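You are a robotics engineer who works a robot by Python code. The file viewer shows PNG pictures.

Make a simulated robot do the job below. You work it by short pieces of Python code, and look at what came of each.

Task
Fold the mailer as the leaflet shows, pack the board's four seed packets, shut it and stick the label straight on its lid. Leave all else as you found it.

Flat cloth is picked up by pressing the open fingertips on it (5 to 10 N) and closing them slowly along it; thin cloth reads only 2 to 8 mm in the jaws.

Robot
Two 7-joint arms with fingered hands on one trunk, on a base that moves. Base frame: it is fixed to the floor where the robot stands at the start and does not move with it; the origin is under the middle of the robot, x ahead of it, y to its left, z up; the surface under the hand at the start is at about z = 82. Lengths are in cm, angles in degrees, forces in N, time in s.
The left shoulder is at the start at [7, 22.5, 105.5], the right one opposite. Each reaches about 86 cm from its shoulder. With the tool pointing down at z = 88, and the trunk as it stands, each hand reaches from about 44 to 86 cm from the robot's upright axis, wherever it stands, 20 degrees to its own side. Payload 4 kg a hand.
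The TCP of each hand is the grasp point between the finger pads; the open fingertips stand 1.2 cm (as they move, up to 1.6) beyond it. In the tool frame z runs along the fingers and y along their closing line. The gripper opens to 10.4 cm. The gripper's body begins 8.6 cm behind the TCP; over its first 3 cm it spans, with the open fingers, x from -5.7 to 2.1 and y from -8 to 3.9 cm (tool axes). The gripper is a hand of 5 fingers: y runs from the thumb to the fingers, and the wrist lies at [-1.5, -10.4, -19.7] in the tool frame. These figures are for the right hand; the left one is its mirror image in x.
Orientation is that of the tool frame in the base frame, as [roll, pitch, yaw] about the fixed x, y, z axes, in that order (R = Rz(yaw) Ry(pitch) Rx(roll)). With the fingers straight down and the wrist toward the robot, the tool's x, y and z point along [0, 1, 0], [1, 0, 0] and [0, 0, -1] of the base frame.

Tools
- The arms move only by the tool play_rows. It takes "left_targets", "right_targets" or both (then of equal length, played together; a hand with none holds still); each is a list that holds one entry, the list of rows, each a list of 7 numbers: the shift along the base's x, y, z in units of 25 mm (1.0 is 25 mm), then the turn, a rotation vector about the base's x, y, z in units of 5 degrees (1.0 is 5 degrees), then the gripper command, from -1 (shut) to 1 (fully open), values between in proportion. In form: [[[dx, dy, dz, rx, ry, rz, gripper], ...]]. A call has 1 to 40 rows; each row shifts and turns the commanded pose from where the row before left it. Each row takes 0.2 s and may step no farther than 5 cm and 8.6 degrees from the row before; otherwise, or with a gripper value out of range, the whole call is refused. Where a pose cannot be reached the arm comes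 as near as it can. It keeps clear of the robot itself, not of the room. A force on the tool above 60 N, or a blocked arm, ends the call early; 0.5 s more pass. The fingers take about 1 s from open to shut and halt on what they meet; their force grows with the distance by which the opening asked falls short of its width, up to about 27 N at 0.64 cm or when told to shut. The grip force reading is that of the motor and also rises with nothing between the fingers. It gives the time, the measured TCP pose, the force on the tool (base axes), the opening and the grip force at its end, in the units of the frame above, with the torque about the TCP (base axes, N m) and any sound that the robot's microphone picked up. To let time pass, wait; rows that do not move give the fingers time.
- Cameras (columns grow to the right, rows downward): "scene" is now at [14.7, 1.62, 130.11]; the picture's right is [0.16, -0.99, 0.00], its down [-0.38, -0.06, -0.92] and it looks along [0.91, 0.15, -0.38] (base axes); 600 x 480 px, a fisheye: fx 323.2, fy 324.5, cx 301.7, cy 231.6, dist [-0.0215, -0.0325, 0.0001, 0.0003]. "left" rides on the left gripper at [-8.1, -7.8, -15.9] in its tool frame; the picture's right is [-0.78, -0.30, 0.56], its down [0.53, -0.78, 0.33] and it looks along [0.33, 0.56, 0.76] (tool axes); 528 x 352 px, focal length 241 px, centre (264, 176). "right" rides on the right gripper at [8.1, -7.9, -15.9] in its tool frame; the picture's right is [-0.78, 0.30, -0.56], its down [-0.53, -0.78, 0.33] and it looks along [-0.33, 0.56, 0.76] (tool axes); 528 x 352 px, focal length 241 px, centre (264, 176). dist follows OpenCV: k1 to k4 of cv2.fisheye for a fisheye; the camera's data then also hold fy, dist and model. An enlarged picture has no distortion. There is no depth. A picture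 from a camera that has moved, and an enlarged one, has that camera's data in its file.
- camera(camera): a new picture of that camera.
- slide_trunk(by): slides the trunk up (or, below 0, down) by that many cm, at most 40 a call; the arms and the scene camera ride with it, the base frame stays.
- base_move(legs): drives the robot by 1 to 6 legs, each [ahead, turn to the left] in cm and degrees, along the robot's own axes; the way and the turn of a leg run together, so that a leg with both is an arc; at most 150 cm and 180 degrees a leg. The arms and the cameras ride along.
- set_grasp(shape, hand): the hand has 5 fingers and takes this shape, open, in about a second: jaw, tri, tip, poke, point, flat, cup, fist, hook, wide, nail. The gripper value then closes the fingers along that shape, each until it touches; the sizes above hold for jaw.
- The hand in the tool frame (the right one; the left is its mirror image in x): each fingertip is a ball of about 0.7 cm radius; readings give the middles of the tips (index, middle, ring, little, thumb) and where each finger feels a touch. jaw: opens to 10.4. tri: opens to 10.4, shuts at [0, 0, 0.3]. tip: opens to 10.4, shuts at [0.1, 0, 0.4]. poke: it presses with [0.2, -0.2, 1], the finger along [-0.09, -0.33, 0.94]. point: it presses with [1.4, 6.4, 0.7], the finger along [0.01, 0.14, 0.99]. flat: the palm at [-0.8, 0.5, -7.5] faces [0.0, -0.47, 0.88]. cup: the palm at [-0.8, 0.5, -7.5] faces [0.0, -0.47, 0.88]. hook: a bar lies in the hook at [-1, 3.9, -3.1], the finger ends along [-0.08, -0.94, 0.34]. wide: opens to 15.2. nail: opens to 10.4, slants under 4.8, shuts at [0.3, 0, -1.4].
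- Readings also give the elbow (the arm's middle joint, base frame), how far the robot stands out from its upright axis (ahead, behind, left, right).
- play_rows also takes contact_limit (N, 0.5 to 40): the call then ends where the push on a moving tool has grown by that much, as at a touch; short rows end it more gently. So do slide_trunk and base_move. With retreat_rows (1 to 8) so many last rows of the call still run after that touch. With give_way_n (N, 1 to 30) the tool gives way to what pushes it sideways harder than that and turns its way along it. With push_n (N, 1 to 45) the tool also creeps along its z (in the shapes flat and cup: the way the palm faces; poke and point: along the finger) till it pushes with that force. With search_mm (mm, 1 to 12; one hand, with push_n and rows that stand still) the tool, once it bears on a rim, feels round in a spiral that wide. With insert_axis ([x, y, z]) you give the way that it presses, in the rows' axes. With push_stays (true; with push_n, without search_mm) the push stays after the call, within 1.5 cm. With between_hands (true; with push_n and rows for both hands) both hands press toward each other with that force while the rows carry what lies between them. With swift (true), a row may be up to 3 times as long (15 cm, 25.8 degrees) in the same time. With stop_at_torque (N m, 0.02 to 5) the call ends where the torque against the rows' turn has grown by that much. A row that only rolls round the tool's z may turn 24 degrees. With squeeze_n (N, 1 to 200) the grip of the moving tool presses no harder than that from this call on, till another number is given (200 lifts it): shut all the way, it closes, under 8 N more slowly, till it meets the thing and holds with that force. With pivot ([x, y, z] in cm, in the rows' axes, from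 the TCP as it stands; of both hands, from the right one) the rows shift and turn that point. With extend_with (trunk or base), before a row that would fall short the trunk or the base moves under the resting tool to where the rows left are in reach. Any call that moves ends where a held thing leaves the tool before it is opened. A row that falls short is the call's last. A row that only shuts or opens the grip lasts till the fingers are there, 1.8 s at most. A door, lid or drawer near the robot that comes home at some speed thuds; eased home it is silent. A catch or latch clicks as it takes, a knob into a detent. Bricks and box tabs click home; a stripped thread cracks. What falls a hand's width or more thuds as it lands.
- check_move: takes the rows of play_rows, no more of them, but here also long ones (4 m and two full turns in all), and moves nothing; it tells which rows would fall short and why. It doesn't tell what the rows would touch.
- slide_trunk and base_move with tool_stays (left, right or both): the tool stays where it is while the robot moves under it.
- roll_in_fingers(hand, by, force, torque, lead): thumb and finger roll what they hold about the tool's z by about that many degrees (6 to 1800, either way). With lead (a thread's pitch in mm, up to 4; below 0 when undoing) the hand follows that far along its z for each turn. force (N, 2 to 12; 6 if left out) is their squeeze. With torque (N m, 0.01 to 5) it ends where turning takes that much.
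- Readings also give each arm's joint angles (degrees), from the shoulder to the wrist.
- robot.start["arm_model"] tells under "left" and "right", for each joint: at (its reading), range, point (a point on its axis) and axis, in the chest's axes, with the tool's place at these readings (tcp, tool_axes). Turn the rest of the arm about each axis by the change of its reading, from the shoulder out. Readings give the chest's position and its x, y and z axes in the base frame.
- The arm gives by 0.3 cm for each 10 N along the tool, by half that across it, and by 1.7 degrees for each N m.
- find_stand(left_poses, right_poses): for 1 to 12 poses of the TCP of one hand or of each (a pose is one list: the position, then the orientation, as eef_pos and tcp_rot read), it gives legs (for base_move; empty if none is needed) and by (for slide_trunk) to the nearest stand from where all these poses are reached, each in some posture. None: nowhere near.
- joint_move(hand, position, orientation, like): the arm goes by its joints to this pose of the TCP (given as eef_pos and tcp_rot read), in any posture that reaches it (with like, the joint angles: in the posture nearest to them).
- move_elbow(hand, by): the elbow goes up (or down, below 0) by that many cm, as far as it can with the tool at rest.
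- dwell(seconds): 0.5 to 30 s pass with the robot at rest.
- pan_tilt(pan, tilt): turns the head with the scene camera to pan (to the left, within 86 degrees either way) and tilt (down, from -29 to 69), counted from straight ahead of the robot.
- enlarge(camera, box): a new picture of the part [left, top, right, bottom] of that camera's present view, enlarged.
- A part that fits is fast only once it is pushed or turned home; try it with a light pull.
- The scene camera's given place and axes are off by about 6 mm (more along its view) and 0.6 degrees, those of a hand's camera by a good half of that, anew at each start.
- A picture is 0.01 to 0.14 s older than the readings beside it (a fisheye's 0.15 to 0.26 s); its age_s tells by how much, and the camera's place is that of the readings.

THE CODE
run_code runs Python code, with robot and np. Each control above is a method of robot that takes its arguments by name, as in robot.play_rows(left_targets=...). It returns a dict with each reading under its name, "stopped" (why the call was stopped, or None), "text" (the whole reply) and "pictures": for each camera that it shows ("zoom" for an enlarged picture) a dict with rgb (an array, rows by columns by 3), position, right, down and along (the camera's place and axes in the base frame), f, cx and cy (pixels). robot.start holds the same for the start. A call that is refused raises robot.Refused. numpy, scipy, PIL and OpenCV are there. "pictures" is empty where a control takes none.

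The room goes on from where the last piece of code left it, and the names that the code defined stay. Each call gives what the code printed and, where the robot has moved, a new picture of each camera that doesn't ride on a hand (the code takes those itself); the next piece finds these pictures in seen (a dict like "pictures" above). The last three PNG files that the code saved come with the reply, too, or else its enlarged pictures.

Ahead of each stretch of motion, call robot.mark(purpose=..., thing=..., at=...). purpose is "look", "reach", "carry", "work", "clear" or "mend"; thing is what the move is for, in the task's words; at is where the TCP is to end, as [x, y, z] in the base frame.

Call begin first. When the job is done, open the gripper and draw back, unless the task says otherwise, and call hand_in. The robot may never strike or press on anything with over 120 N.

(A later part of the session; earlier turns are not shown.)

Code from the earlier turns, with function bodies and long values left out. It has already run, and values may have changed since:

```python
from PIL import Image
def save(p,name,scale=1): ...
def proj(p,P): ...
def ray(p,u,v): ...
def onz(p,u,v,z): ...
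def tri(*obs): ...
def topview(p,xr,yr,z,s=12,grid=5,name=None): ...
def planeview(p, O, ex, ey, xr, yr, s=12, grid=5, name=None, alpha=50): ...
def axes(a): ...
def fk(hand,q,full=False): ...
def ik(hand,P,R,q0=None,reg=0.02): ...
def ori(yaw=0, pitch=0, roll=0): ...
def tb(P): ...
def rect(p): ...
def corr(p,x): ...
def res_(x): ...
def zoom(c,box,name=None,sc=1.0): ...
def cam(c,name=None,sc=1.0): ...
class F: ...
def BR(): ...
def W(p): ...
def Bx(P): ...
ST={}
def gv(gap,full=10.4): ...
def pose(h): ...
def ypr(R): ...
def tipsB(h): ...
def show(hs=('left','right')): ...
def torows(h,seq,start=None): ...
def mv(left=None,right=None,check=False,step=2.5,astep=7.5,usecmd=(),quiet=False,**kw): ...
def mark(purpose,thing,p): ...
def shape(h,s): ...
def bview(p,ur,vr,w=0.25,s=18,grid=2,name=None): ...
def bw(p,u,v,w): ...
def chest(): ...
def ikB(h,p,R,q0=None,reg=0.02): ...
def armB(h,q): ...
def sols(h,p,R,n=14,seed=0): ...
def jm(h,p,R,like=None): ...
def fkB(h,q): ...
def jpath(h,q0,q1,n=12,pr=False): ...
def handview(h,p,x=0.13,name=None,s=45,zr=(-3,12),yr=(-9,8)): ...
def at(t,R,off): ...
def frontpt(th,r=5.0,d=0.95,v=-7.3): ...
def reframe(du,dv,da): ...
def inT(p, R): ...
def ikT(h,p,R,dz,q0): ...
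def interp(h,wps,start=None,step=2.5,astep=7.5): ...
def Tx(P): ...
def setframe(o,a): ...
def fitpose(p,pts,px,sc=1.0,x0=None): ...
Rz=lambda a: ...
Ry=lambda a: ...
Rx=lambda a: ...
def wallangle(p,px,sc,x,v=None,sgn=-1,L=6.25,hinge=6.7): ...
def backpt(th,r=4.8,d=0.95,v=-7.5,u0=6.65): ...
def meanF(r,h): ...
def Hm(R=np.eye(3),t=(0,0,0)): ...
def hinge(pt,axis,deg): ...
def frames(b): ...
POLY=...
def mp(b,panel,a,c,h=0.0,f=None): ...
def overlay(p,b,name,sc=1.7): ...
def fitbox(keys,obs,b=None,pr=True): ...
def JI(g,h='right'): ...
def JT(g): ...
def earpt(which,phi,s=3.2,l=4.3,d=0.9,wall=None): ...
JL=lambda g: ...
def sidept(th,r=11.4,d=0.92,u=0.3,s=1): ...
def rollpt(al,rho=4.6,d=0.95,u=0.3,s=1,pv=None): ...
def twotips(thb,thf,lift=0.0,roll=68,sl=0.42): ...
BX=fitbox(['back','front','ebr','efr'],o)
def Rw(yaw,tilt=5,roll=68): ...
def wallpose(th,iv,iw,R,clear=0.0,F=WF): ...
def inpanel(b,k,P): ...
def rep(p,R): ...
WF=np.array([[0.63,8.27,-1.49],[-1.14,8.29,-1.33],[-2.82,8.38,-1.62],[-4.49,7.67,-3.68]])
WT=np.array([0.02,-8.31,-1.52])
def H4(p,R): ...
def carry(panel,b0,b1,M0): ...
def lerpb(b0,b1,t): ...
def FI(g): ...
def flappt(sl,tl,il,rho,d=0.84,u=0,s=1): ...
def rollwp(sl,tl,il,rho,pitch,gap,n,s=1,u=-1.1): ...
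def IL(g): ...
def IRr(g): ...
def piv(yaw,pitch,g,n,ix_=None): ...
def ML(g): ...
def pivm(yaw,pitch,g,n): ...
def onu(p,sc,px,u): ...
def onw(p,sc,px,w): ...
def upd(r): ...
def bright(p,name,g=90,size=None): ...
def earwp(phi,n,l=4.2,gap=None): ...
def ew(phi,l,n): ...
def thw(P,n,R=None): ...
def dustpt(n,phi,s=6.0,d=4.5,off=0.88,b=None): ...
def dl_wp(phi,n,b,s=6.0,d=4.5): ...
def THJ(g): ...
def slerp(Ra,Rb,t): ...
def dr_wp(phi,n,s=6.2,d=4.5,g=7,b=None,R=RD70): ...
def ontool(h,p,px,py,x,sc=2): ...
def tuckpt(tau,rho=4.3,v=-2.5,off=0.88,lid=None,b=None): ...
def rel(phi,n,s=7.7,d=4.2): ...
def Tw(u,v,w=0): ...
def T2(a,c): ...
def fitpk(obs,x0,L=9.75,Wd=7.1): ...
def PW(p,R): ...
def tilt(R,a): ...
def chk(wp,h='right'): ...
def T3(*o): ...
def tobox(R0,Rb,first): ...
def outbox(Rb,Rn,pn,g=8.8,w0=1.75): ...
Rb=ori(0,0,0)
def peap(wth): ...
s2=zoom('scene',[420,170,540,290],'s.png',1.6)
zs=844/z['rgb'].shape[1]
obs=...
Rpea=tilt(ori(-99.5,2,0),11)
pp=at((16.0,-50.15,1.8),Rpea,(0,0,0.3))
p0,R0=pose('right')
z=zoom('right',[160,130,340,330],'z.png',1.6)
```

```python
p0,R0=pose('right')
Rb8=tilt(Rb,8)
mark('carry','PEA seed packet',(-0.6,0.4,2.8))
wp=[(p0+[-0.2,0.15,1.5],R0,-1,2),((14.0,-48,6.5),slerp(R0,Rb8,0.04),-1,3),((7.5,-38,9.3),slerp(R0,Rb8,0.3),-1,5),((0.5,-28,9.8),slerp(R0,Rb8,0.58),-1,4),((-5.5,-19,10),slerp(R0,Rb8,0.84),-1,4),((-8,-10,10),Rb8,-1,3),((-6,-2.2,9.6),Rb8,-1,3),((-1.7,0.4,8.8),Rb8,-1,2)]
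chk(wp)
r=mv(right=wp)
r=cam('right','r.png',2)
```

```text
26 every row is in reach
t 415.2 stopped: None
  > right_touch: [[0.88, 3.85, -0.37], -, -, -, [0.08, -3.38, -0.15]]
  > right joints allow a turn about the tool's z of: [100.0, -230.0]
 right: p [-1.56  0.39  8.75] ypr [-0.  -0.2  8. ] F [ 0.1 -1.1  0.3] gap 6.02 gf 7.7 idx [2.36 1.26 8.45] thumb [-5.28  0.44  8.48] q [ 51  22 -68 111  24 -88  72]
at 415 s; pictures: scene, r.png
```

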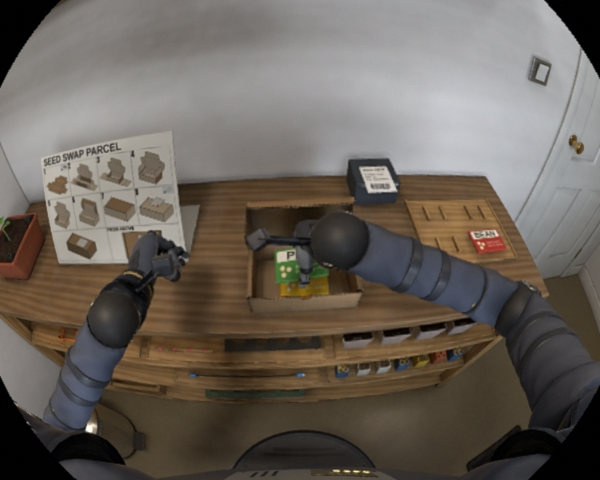

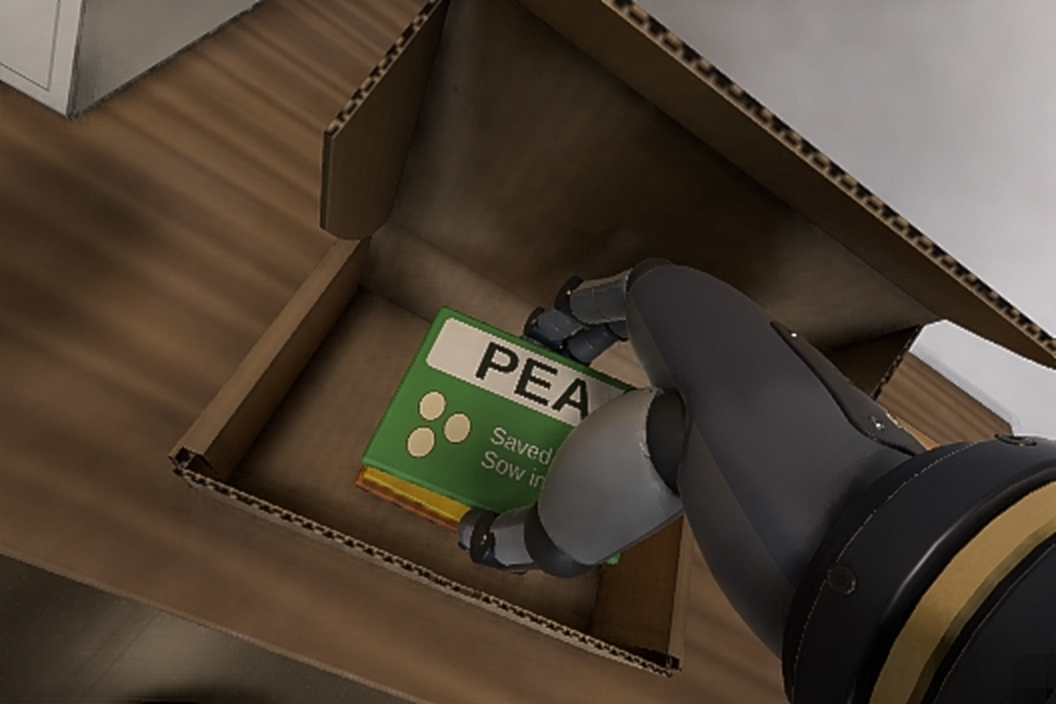

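```python
r=mv(right=[((-1.05,0.4,5.2),Rb8,-1,2),((-0.6,0.4,3.2),Rb8,-1,2),((-0.55,0.4,2.8),Rb8,-1,1)])
mark('clear','PEA seed packet',(-0.4,0.4,2.8))
r=mv(right=[((-0.5,0.4,2.8),Rb8,gv(8.0),2),((-0.35,0.4,2.8),Rb8,gv(8.0),2)])
r=cam('right','r.png',2)
s2=zoom('scene',[440,190,540,290],'s.png',1.6)
```

```text
t 416.4 stopped: None
  > right_touch: [[0.93, 3.81, -0.41], [-1.07, 3.43, -0.05], -, -, [0.12, -3.39, -0.01]]
  > right joints allow a turn about the tool's z of: [110.0, -220.0]
 right: p [-0.46  0.51  2.83] ypr [0.1 0.4 7.9] F [-0.2 -0.3 -0.2] gap 5.99 gf 8.2 idx [3.46 1.38 2.57] thumb [-4.18  0.56  2.52] q [ 47  22 -71 104  19 -79  72]
t 417.7 stopped: None
  > right_touch: [-, [-0.9, 7.03, -4.06], -, -, -]
  > right joints allow a turn about the tool's z of: [110.0, -220.0]
 right: p [-0.36  0.36  2.9 ] ypr [-0.  -0.1  8. ] F [-0.7  0.2 -0.9] gap 8.26 gf 0.1 idx [4.41 1.37 2.58] thumb [-5.22  0.42  2.62] q [ 47  22 -71 104  20 -79  72]
at 418 s; pictures: scene, r.png, s.png
```

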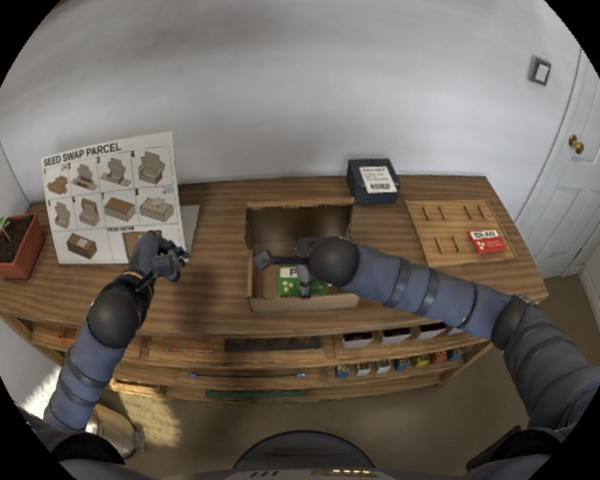

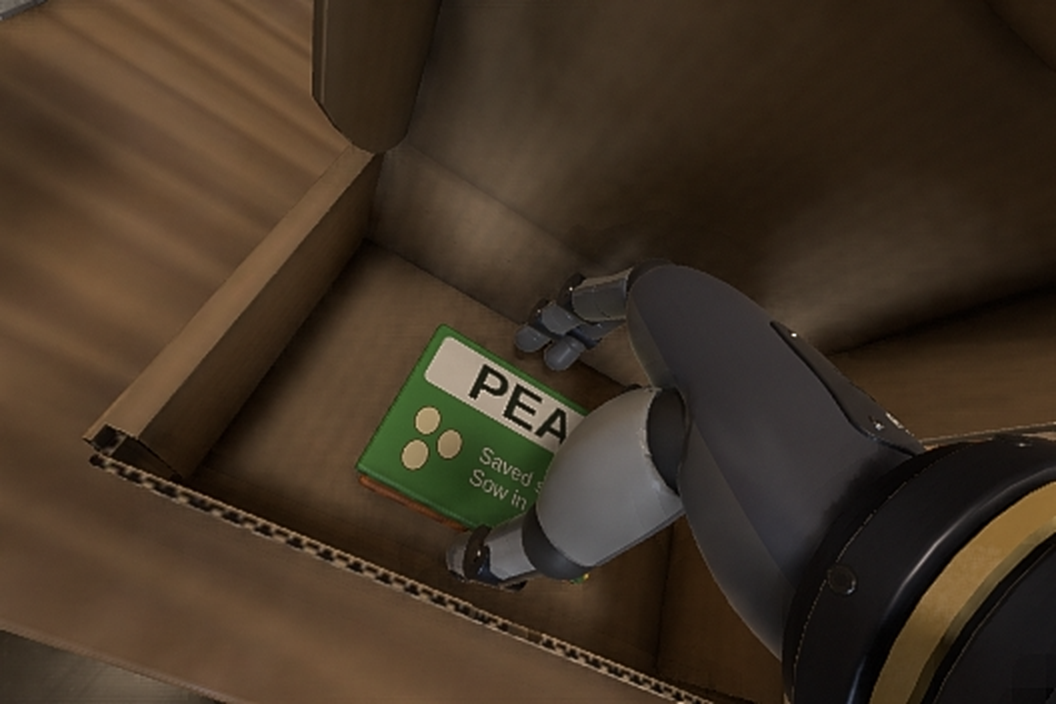

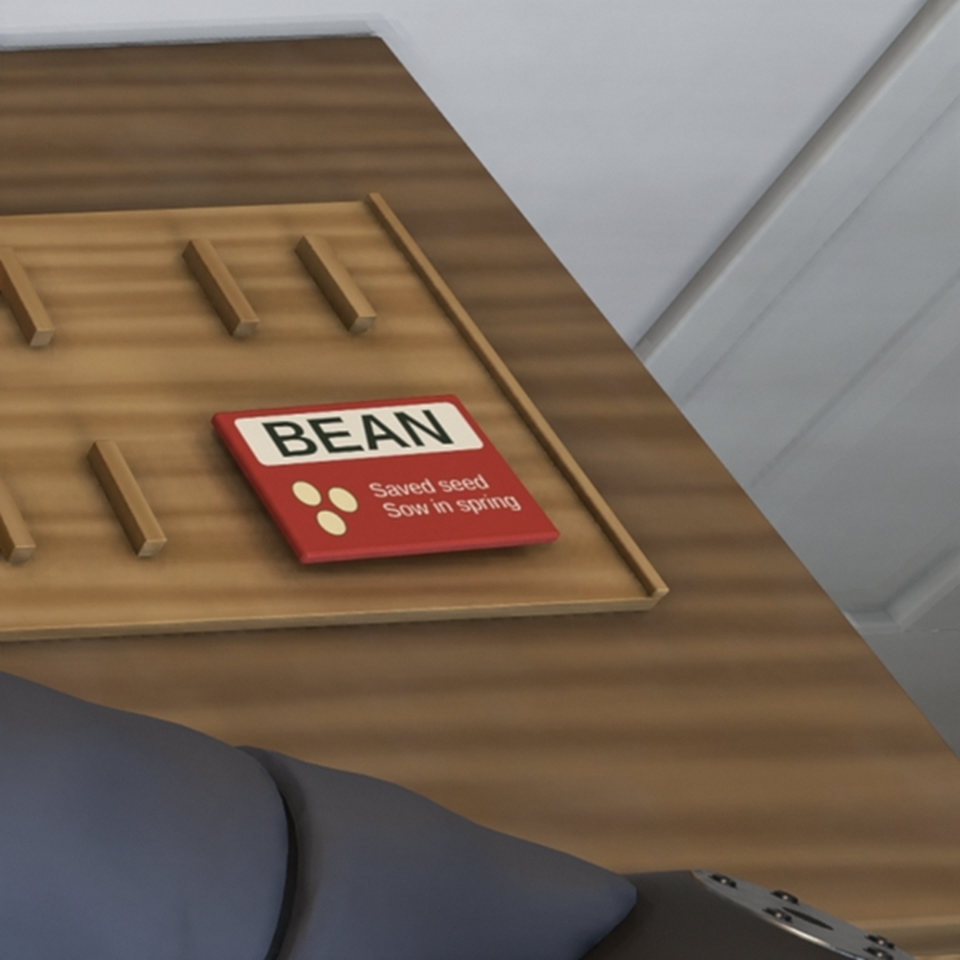

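```python
for px in [(212,415),(456,395),(559,535),(303,557)]: print(np.round(Bx(onz(s2,px[0]/1.6,px[1]/1.6,82+2.1)),2))
C=np.mean([Bx(onz(s2,px[0]/1.6,px[1]/1.6,82+2.1)) for px in [(212,415),(456,395),(559,535),(303,557)]],0); print(C)
Rbn=ori(1.7,0,0)
hov=np.array([C[0]-0.3,C[1]+0.4,5.5])
wp=[((-0.6,0.35,4.4),Rb8,gv(7.4),1),((-1.2,0.3,6.0),Rb8,gv(6.6),1),((-1.9,-0.2,8.7),Rb8,gv(6.2),1),((-6,-3.0,9.7),tilt(Rb,5),gv(6.2),2),((-7.5,-11,9.8),Rb,gv(6.2),3),((-4,-23,9.5),Rb,gv(7),5),((3,-40,8),Rbn,gv(8.6),6),(hov,Rbn,gv(8.8),3)]
chk(wp)
mark('reach','BEAN seed packet',(C[0],C[1],2.15))
r=mv(right=wp)
z=zoom('right',[160,130,340,330],'z.png',1.6)
```

```text
[  9.97 -43.07   2.1 ]
[ 10.39 -53.12   2.1 ]
[  3.37 -53.27   2.1 ]
[  2.97 -43.35   2.1 ]
[  6.67413732 -48.20223682   2.1       ]
22 every row is in reach
t 422.6 stopped: None
  > right joints allow a turn about the tool's z of: [140.0, -60.0]
 right: p [  6.27 -47.98   5.54] ypr [1.6 0.  0.5] F [-0.1 -0.8 -0.2] gap 8.85 gf 0.1 idx [ 11.34 -46.96   5.18] thumb [  1.06 -48.18   5.15] q [ 51  64 -59  74  75 -44   2]
at 423 s; pictures: scene, z.png
```

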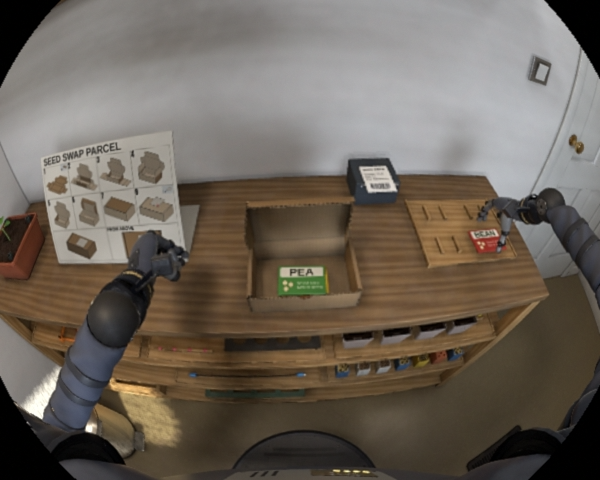

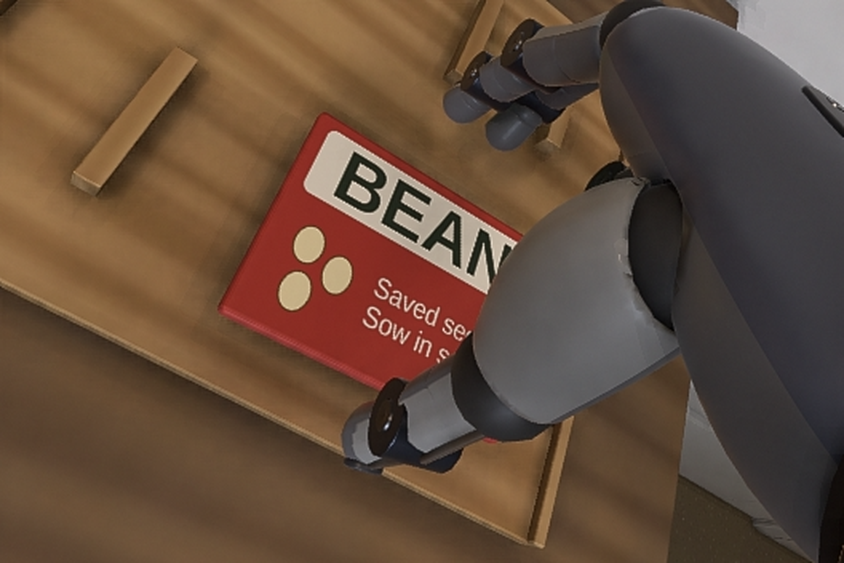

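```python
for px in [(324,113),(219,305),(493,440)]: print(np.round(Bx(onz(z,px[0]/1.6,px[1]/1.6,82+2.1)),2))
print(T3((z,1.6,(324,113)),(s2,1.6,(212,415))),T3((z,1.6,(219,305)),(s2,1.6,(303,557))))
obs=[(z,1.6,(1,1),(324,113),0),(z,1.6,(-1,1),(219,305),0),(s2,1.6,(1,1),(212,415),0),(s2,1.6,(1,-1),(456,395),0),(s2,1.6,(-1,-1),(559,535),0),(s2,1.6,(-1,1),(303,557),0)]
x=fitpk(obs,np.array([6.7,-48.2,2,2,0,0.]))
for px in [(180,48),(198,58),(72,174),(98,186)]: print(np.round(Bx(onz(z,px[0]/1.6,px[1]/1.6,82+1.5)),2))
```

```text
[  9.75 -43.32   2.1 ]
[  2.86 -43.46   2.1 ]
[  3.18 -53.13   2.1 ]
(array([ 10.11, -43.35,   1.74]), array([0.13, 0.13])) (array([  2.94, -43.42,   2.05]), array([0.08, 0.08]))
[  6.67 -48.25   2.02   1.43   0.65  -1.84] [0.19 0.11 0.1  0.05 0.09 0.1 ]
[  9.16 -38.59   1.5 ]
[  9.22 -39.18   1.5 ]
[  4.19 -38.44   1.5 ]
[  4.25 -39.14   1.5 ]
at 423 s; pictures: none, as the robot has not moved
```

```python
Rbn=ori(1.5,1.5,0)
pp=np.array([6.6,-48.45,2.15])
r=mv(right=[(pp+[0,0,0.9],Rbn,gv(8.8),1),(pp,Rbn,gv(8.6),2),(pp,Rbn,gv(8.0),1),(pp,Rbn,-1,1)],squeeze_n=8)
print(np.round(tipsB('right'),2))
z=zoom('right',[160,130,340,330],'z.png',1.6)
```

```text
t 425.0 stopped: None
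  > left_mean force: [0.08, -0.01, 0.0]
  > right_mean force: [-0.74, 0.28, 1.05]
  > right_touch: [[0.91, 3.63, 0.31], [-0.92, 3.66, 0.45], -, -, [0.15, -3.71, 0.33]]
  > right joints allow a turn about the tool's z of: [130.0, -50.0]
 right: p [  6.53 -48.38   2.07] ypr [ 1.5  1.5 -0.4] F [-0.9 -1.   1.9] gap 7.3 gf 8.1 idx [ 10.59 -47.4    1.75] thumb [  2.55 -48.44   1.59] q [ 48  62 -59  71  74 -39   0]
[[ 10.59 -47.4    1.75]
 [ 10.72 -49.15   1.88]
 [  5.79 -50.87   8.38]
 [  5.77 -51.93   8.98]
 [  2.55 -48.44   1.59]]
at 425 s; pictures: scene, z.png
```

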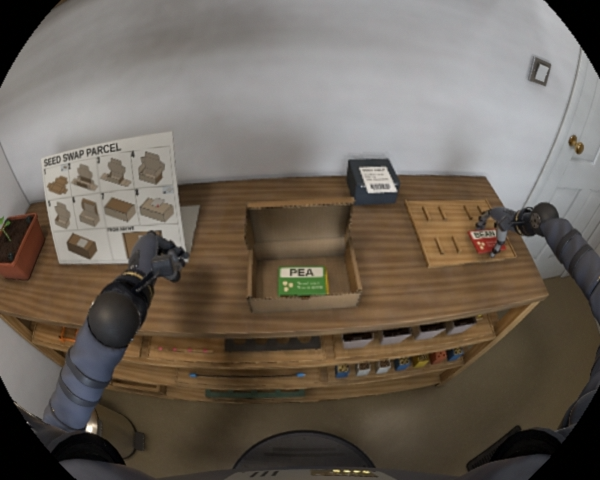

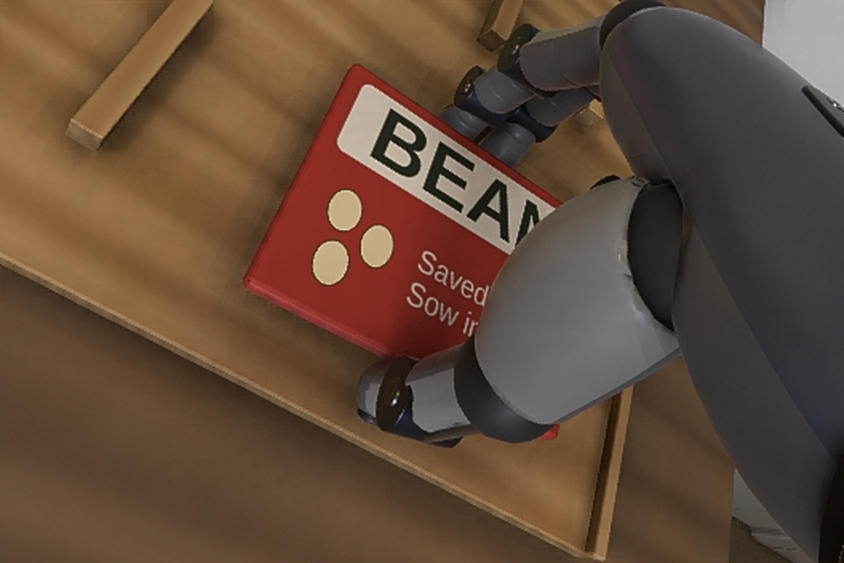

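```python
p0,R0=pose('right')
mark('carry','BEAN seed packet',(-0.6,0.2,3.1))
wp=[(p0+[0,0,1.4],R0,-1,2),((5.2,-46,6.0),R0,-1,3),((1.0,-36,8.8),Rb,-1,4),((-5,-21,9.8),Rb,-1,6),((-8,-10.5,9.9),Rb,-1,4),((-6,-2.6,9.5),Rb,-1,3),((-1.7,0.2,8.8),Rb,-1,2)]
r=mv(right=wp)
if r.get('stopped') is None and ST['right']['gap']>5:
    r=mv(right=[((-1.1,0.2,5.4),Rb,-1,2),((-0.65,0.2,3.5),Rb,-1,2),((-0.6,0.2,3.1),Rb,-1,1)])
r=cam('right','r.png',2)
```

```text
t 430.3 stopped: None
  > right_touch: [[0.78, 3.57, 0.33], [-0.88, 3.68, 0.34], -, -, [-0.04, -3.62, -0.04]]
  > right joints allow a turn about the tool's z of: [100.0, -230.0]
 right: p [-1.46  0.2   8.8 ] ypr [-0.1 -0.4  0. ] F [ 0.1 -0.2 -0.2] gap 6.77 gf 8.1 idx [2.56 0.91 8.36] thumb [-5.52  0.18  8.52] q [ 55  18 -72 109  24 -94  71]
t 431.5 stopped: None
  > right_touch: [[0.82, 3.63, 0.52], [-0.91, 3.57, 0.4], -, -, [-0.04, -3.64, -0.03]]
  > right joints allow a turn about the tool's z of: [110.0, -220.0]
 right: p [-0.85  0.06  2.97] ypr [-0.2  0.3  0. ] F [0.2 0.3 1.3] gap 6.76 gf 7.8 idx [3.17 0.75 2.58] thumb [-4.91  0.04  2.64] q [ 50  19 -74 104  18 -87  71]
at 432 s; pictures: scene, r.png
```

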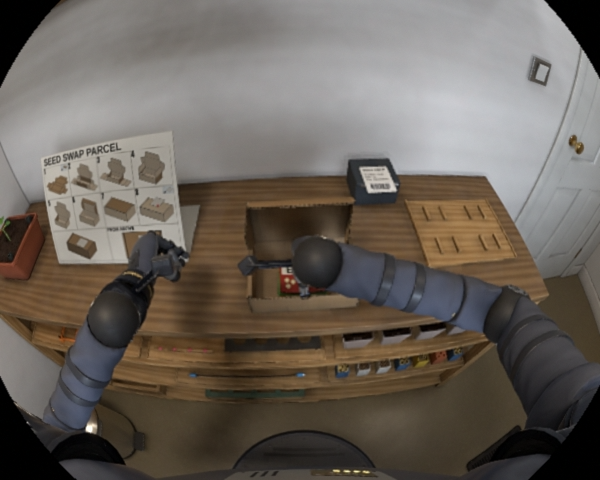

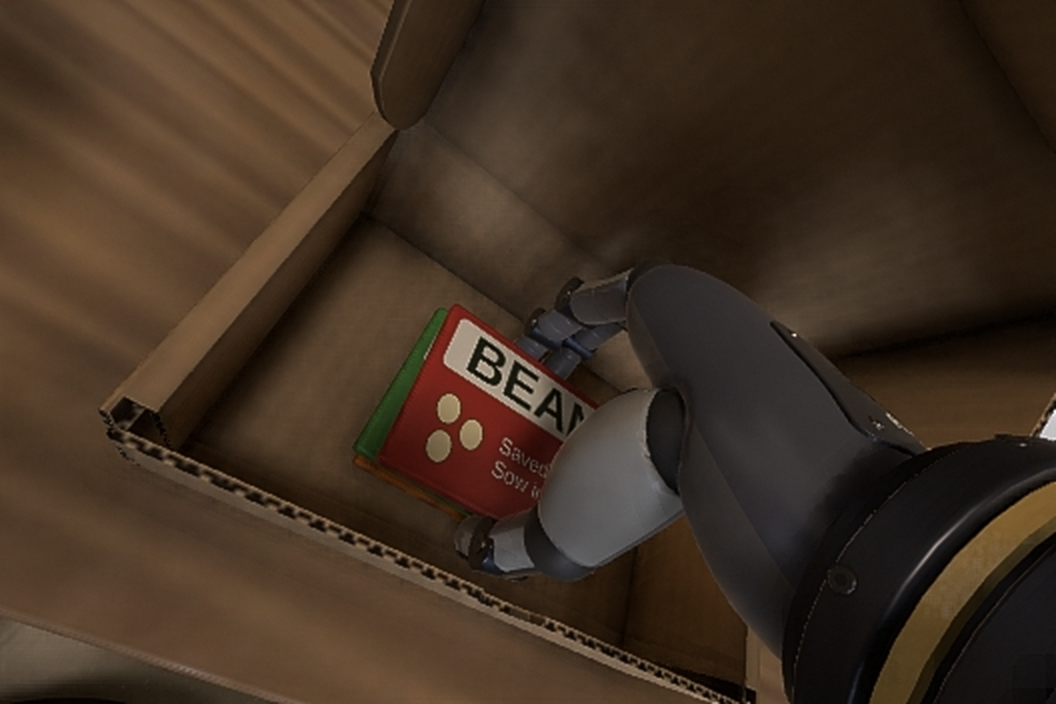

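```python
mark('clear','BEAN seed packet',(-0.6,0.06,3.05))
r=mv(right=[((-0.7,0.06,3.0),Rb,gv(7.9),2),((-0.6,0.06,3.05),Rb,gv(7.9),1)])
r=cam('right','r.png',2)
l=cam('left','l.png',2)
s=zoom('scene',[35,125,195,285],'s.png',1.7)
```

```text
t 432.6 stopped: None
  > right joints allow a turn about the tool's z of: [110.0, -220.0]
 right: p [-0.78  0.25  3.27] ypr [0.4 0.3 0. ] F [-0.8  0.4 -0.5] gap 7.83 gf 0.0 idx [3.8  1.14 2.81] thumb [-5.44  0.19  2.9 ] q [ 50  19 -74 103  18 -86  71]
at 433 s; pictures: scene, r.png, l.png, s.png
```

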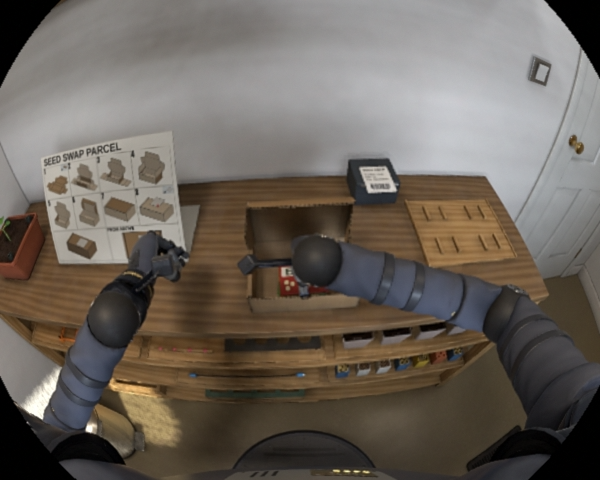

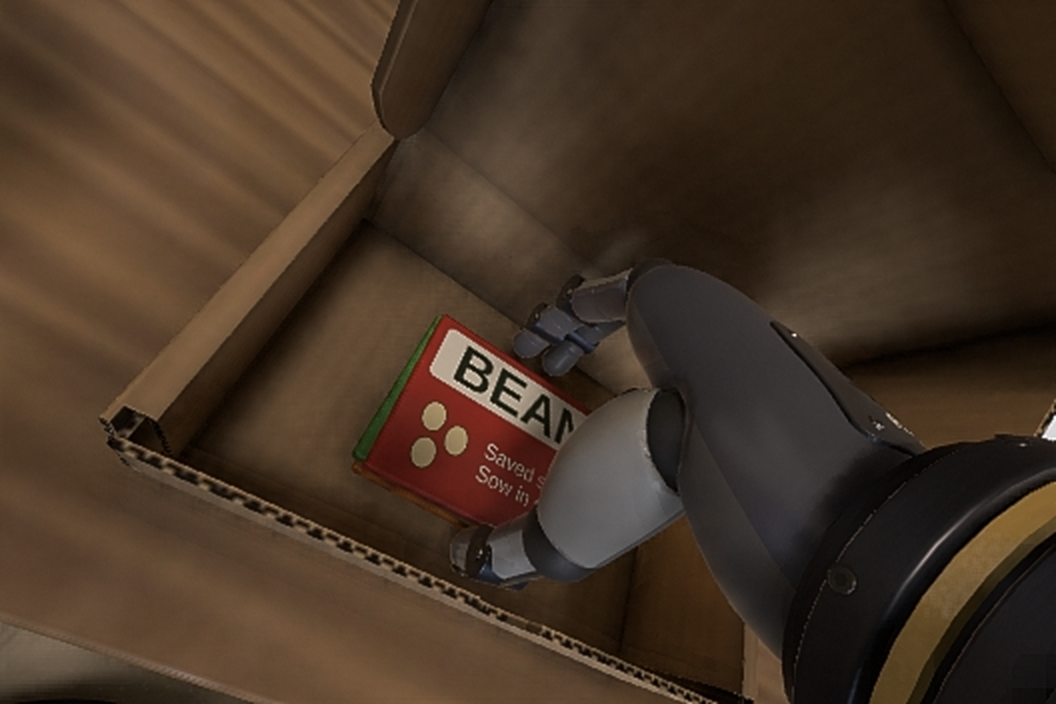

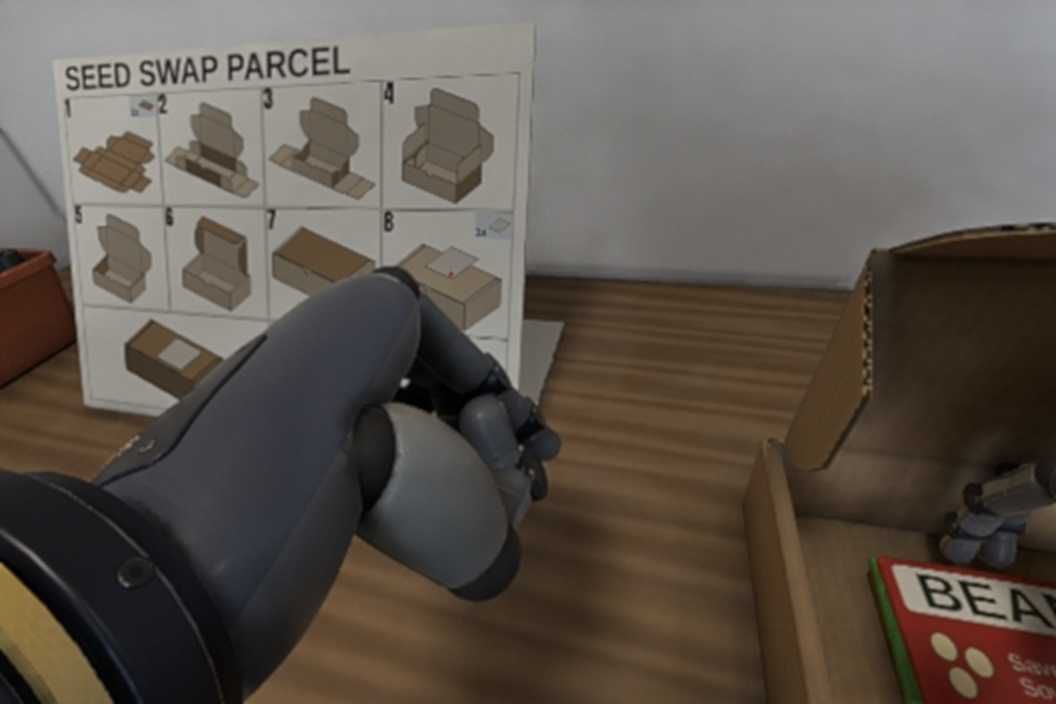

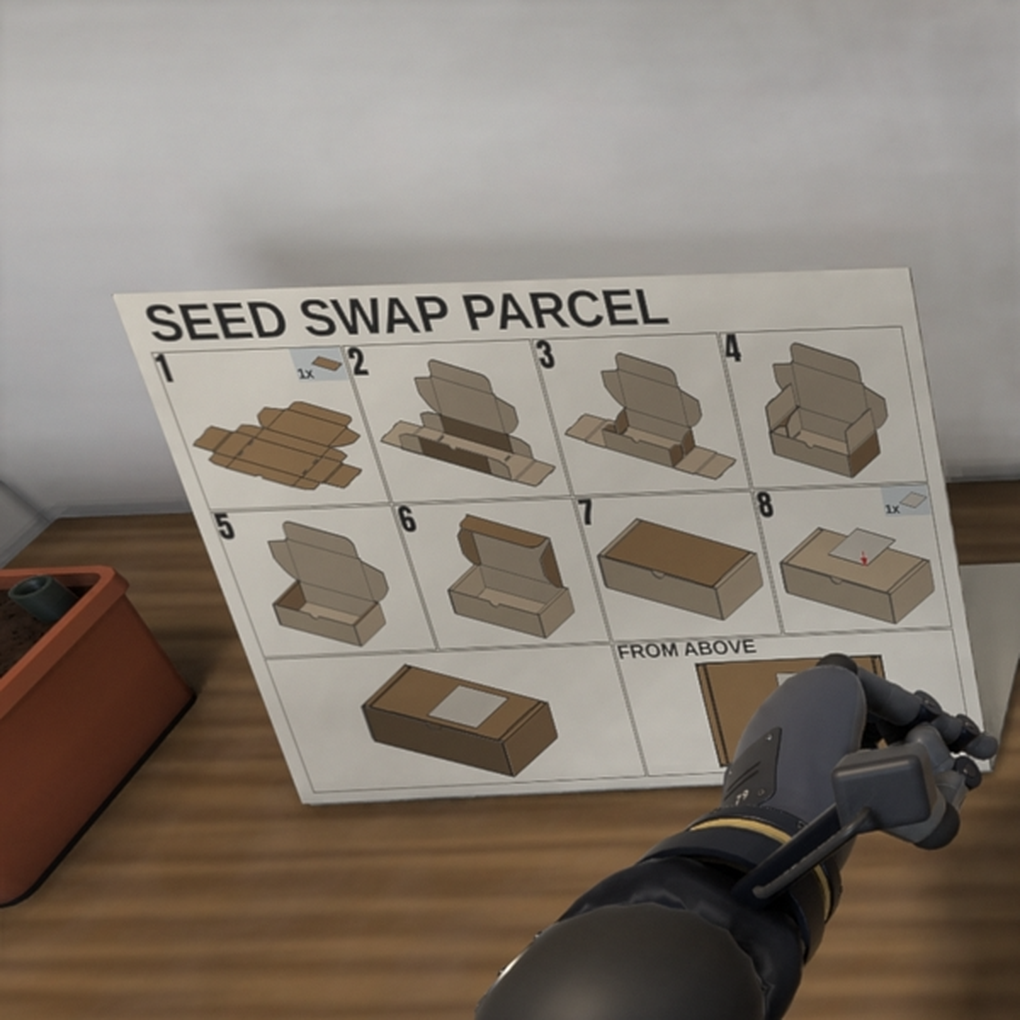

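```python
s=zoom('scene',[220,180,380,340],None,1.6)
overlay(s,BX,'s.png',1.7); overlay(l,BX,'l.png',2); overlay(r,BX,'r.png',2)
for k in ('dl','tuck','lid','front','back','tl'): print(k,POLY[k])
print(WF,WT)
for j in robot.start['arm_model']['left']['joints'] if 'joints' in robot.start['arm_model']['left'] else [robot.start['arm_model']['left']]: print(j)
```

```text
dl [(13.25, 9.6), (13.7, 11.0), (15, 12.5), (18.8, 15), (23.35, 15), (25.05, 9.6)]
tuck [(25.65, 9.15), (29.7, 9.15), (31, 8.6), (31.5, 7.3), (31.5, -7.3), (31, -8.6), (29.7, -9.15), (25.65, -9.15)]
lid [(13, 9.6), (25.65, 9.6), (25.65, -9.6), (13, -9.6)]
front [(-6.7, 10.45), (-13, 10.45), (-13, -10.45), (-6.7, -10.45)]
back [(6.7, 10.45), (13, 10.45), (13, -10.45), (6.7, -10.45)]
tl [(6.4, 17.05), (6.4, 17.7), (-6.4, 17.7), (-6.4, 17.05)]
[[ 0.63  8.27 -1.49]
 [-1.14  8.29 -1.33]
 [-2.82  8.38 -1.62]
 [-4.49  7.67 -3.68]] [ 0.02 -8.31 -1.52]
{'at': [40.19, 81.41, -7.2, 116.55, 80.53, -90.32, 27.33], 'range': [[-66.0, 170.0], [-23.0, 147.0], [-147.0, 147.0], [2.0, 144.0], [-164.0, 164.0], [-115.0, 115.0], [-172.0, 172.0]], 'point': [[6.98, 15.48, 0.01], [6.98, 22.48, 0.01], [7.94, 32.27, -1.12], [11.84, 55.07, -2.65], [19.77, 52.27, 2.98], [34.66, 42.6, 14.34], [37.97, 42.6, 9.95]], 'axis': [[0.0, -1.0, -0.0002], [0.7638, -0.0001, 0.6454], [-0.0964, -0.9888, 0.1139], [0.5374, -0.148, -0.8303], [-0.7064, 0.4589, -0.539], [-0.3661, -0.8885, -0.2767], [-0.6019, -0.0007, 0.7986]], 'slides': [False, False, False, False, False, False, False], 'tcp': [45.1, 41.11, -5.39], 'tool_axes': [[-0.0006, 1.0, 0.0004], [1.0, 0.0006, 0.0001], [0.0001, 0.0004, -1.0]]}
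at 433 s; pictures: s.png, l.png, r.png
```

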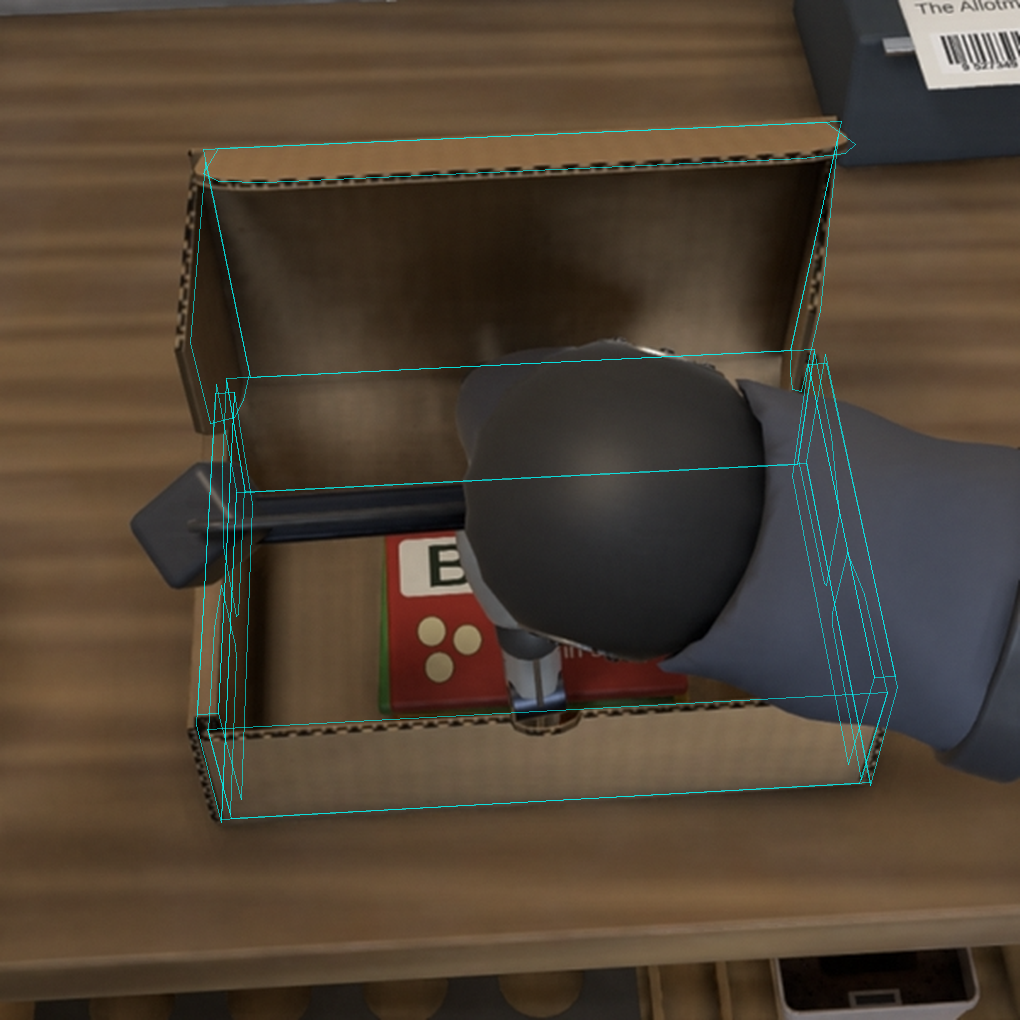

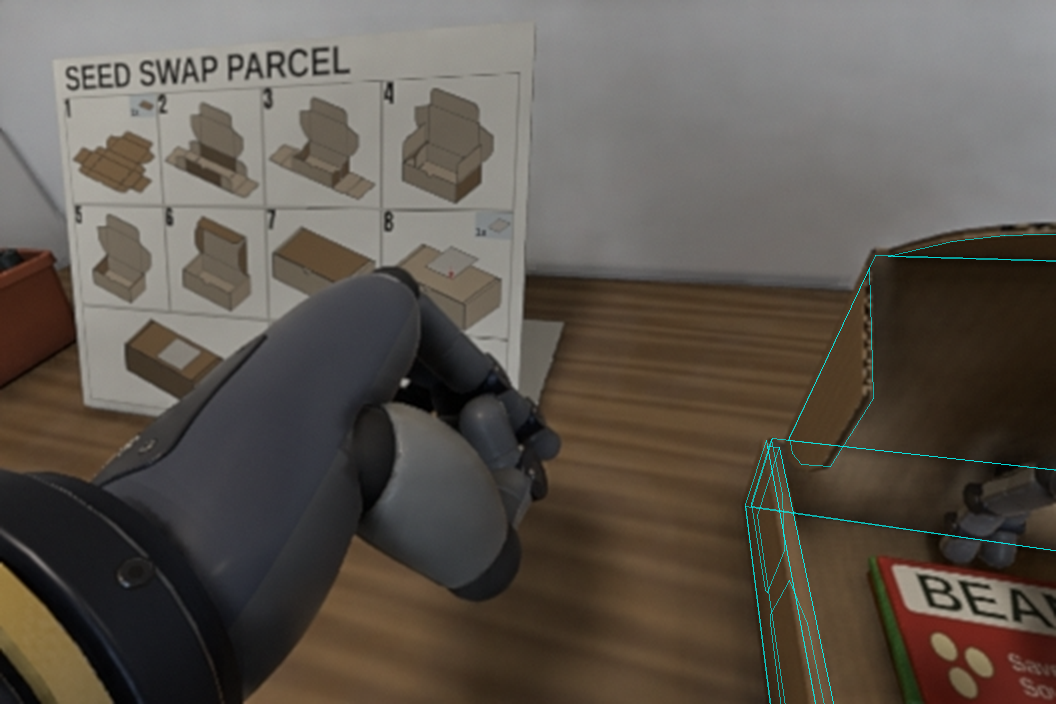

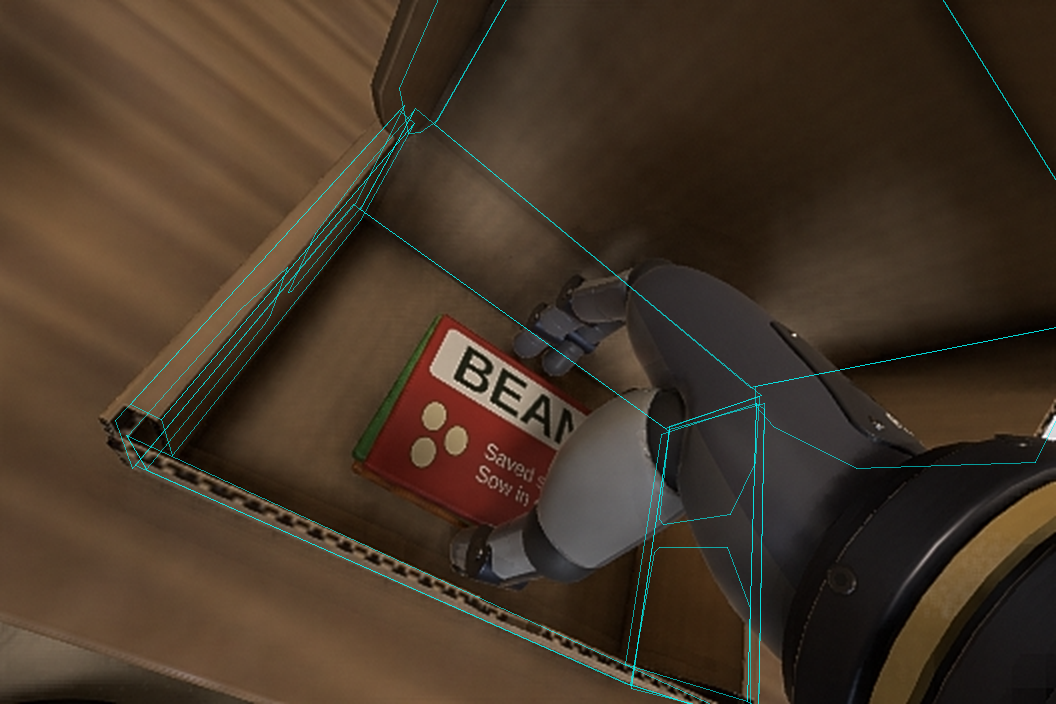

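```python
zl=zoom('left',[340,110,490,270],None,1); zr=zoom('right',[140,0,290,130],None,1); zs=zoom('scene',[232,192,292,272],None,1)
def sv(p,name,sc,g=1.0):
    im=np.clip(p['rgb'].astype(float)*g,0,255).astype(np.uint8)
    Image.fromarray(im).resize((int(im.shape[1]*sc),int(im.shape[0]*sc)),Image.LANCZOS).save(name); print(name,im.shape,sc)
sv(zl,'l.png',2,2.2); sv(zr,'r.png',2,2.2); sv(zs,'s.png',1.7,1.7)
```

```text
l.png (352, 528, 3) 2
r.png (352, 528, 3) 2
s.png (600, 600, 3) 1.7
at 433 s; pictures: l.png, r.png, s.png
```

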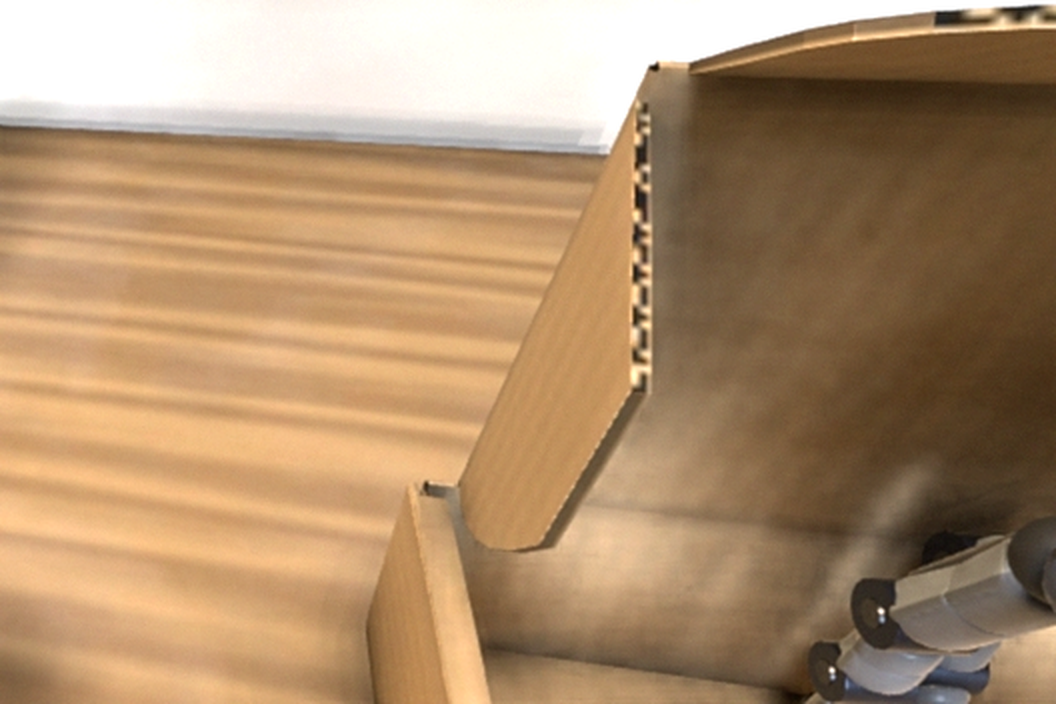

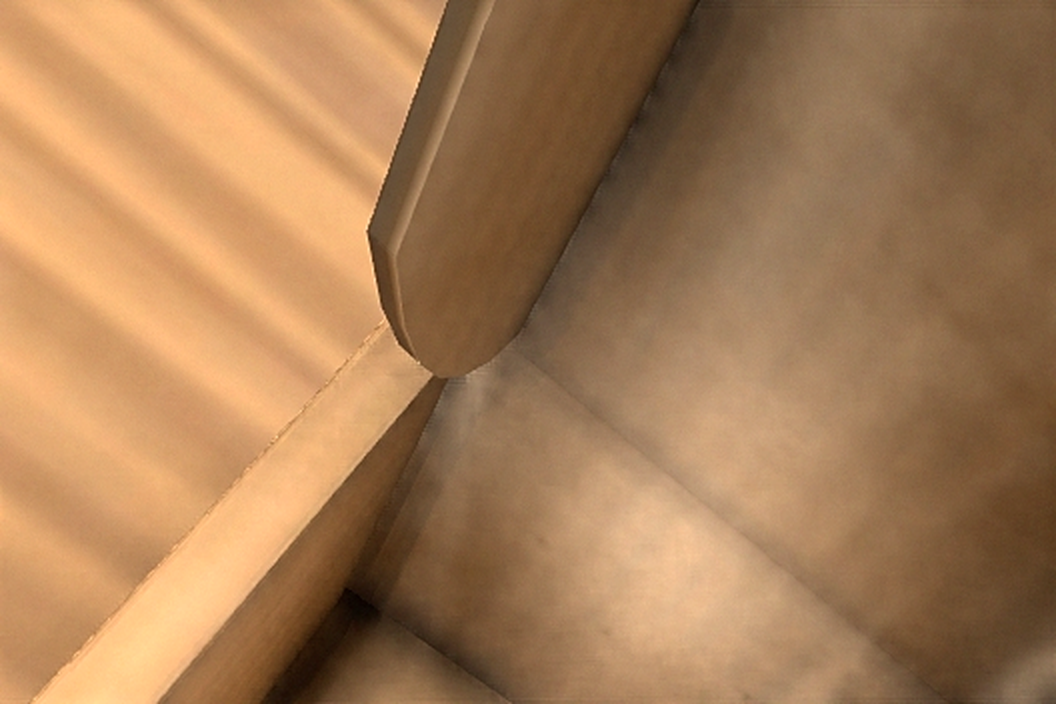

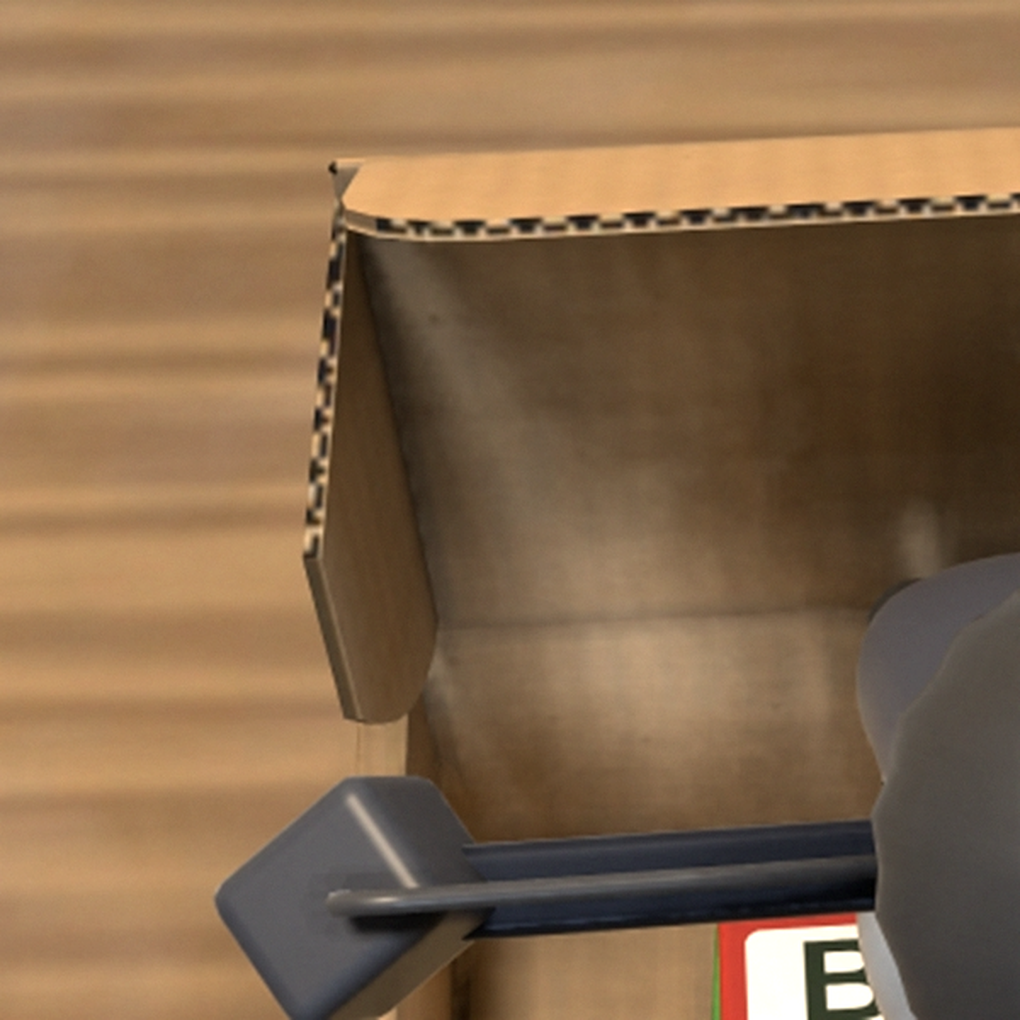

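```python
print('A',T3((zl,2,(632,390)),(zs,1.7,(304,556))))
print('B',T3((zl,2,(540,547)),(zs,1.7,(344,716)),(zr,2,(368,233))), T3((zl,2,(540,547)),(zr,2,(368,233))))
print('K',T3((zl,2,(652,66)),(zs,1.7,(333,163))))
for px in [(384,322),(35,700),(432,377),(160,700)]: print('strip r',np.round(Bx(onz(zr,px[0]/2,px[1]/2,82+6.5)),2))
for px in [(411,486),(445,500),(447,700),(490,700),(426,484),(460,486)]: print('strip l',np.round(Bx(onz(zl,px[0]/2,px[1]/2,82+6.5)),2))
for px in [(357,730),(407,730)]: print('strip s',np.round(Bx(onz(zs,px[0]/1.7,px[1]/1.7,82+6.5)),2))
obs=[(zl,2,'dl',(23.35,15,-0.14),(632,390)),(zs,1.7,'dl',(23.35,15,-0.14),(304,556)),(zl,2,'dl',(18.8,15,-0.14),(540,547)),(zs,1.7,'dl',(18.8,15,-0.14),(344,716)),(zr,2,'dl',(18.8,15,-0.14),(368,233)),
(zl,2,'lid',(25.65,9.6,0),(653,67)),(zs,1.7,'lid',(25.65,9.6,0),(333,165)),(zl,2,'back',(13,10.45,0),(426,486)),(s,1.7,'front',(-13,10.45,0),(200,735)),(r,2,'front',(-13,10.45,0),(112,440)),(s,1.7,'lid',(25.65,-9.6,0),(835,119)),(s,1.7,'front',(-6.7,10.45,-0.14),(222,823)),(s,1.7,'front',(-6.7,-10.45,-0.14),(858,785))]
b=fitbox(['u','v','yaw','lid','dl','front'],obs)
```

```text
A (array([ 0.02, 10.53, 16.16]), array([0.08, 0.08]))
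B (array([ 0.65, 10.54, 11.42]), array([0.13, 0.03, 0.14])) (array([ 0.65, 10.53, 11.41]), array([0.13, 0.13]))
K (array([ 4.92,  9.94, 19.38]), array([0.03, 0.03]))
strip r [ 5.19 11.13  6.5 ]
strip r [-2.03 11.06  6.5 ]
strip r [ 4.94 10.3   6.5 ]
strip r [-1.27 10.24  6.5 ]
strip l [ 6.67 11.02  6.5 ]
strip l [ 6.31 10.25  6.5 ]
strip l [ 0.46 11.07  6.5 ]
strip l [ 0.63 10.19  6.5 ]
strip l [ 6.8  10.64  6.5 ]
strip l [6.86 9.81 6.5 ]
strip s [ 4.32 11.16  6.5 ]
strip s [ 4.26 10.29  6.5 ]
{'u': -0.1, 'v': 0.19, 'yaw': 0.47, 'lid': 10.43, 'dl': 84.02, 'front': 87.49} res cm [0.13 0.09 0.03 0.13 0.31 0.37 0.17 0.12 0.09 0.02 0.11 0.26 0.1 ]
at 433 s; pictures: none, as the robot has not moved
```

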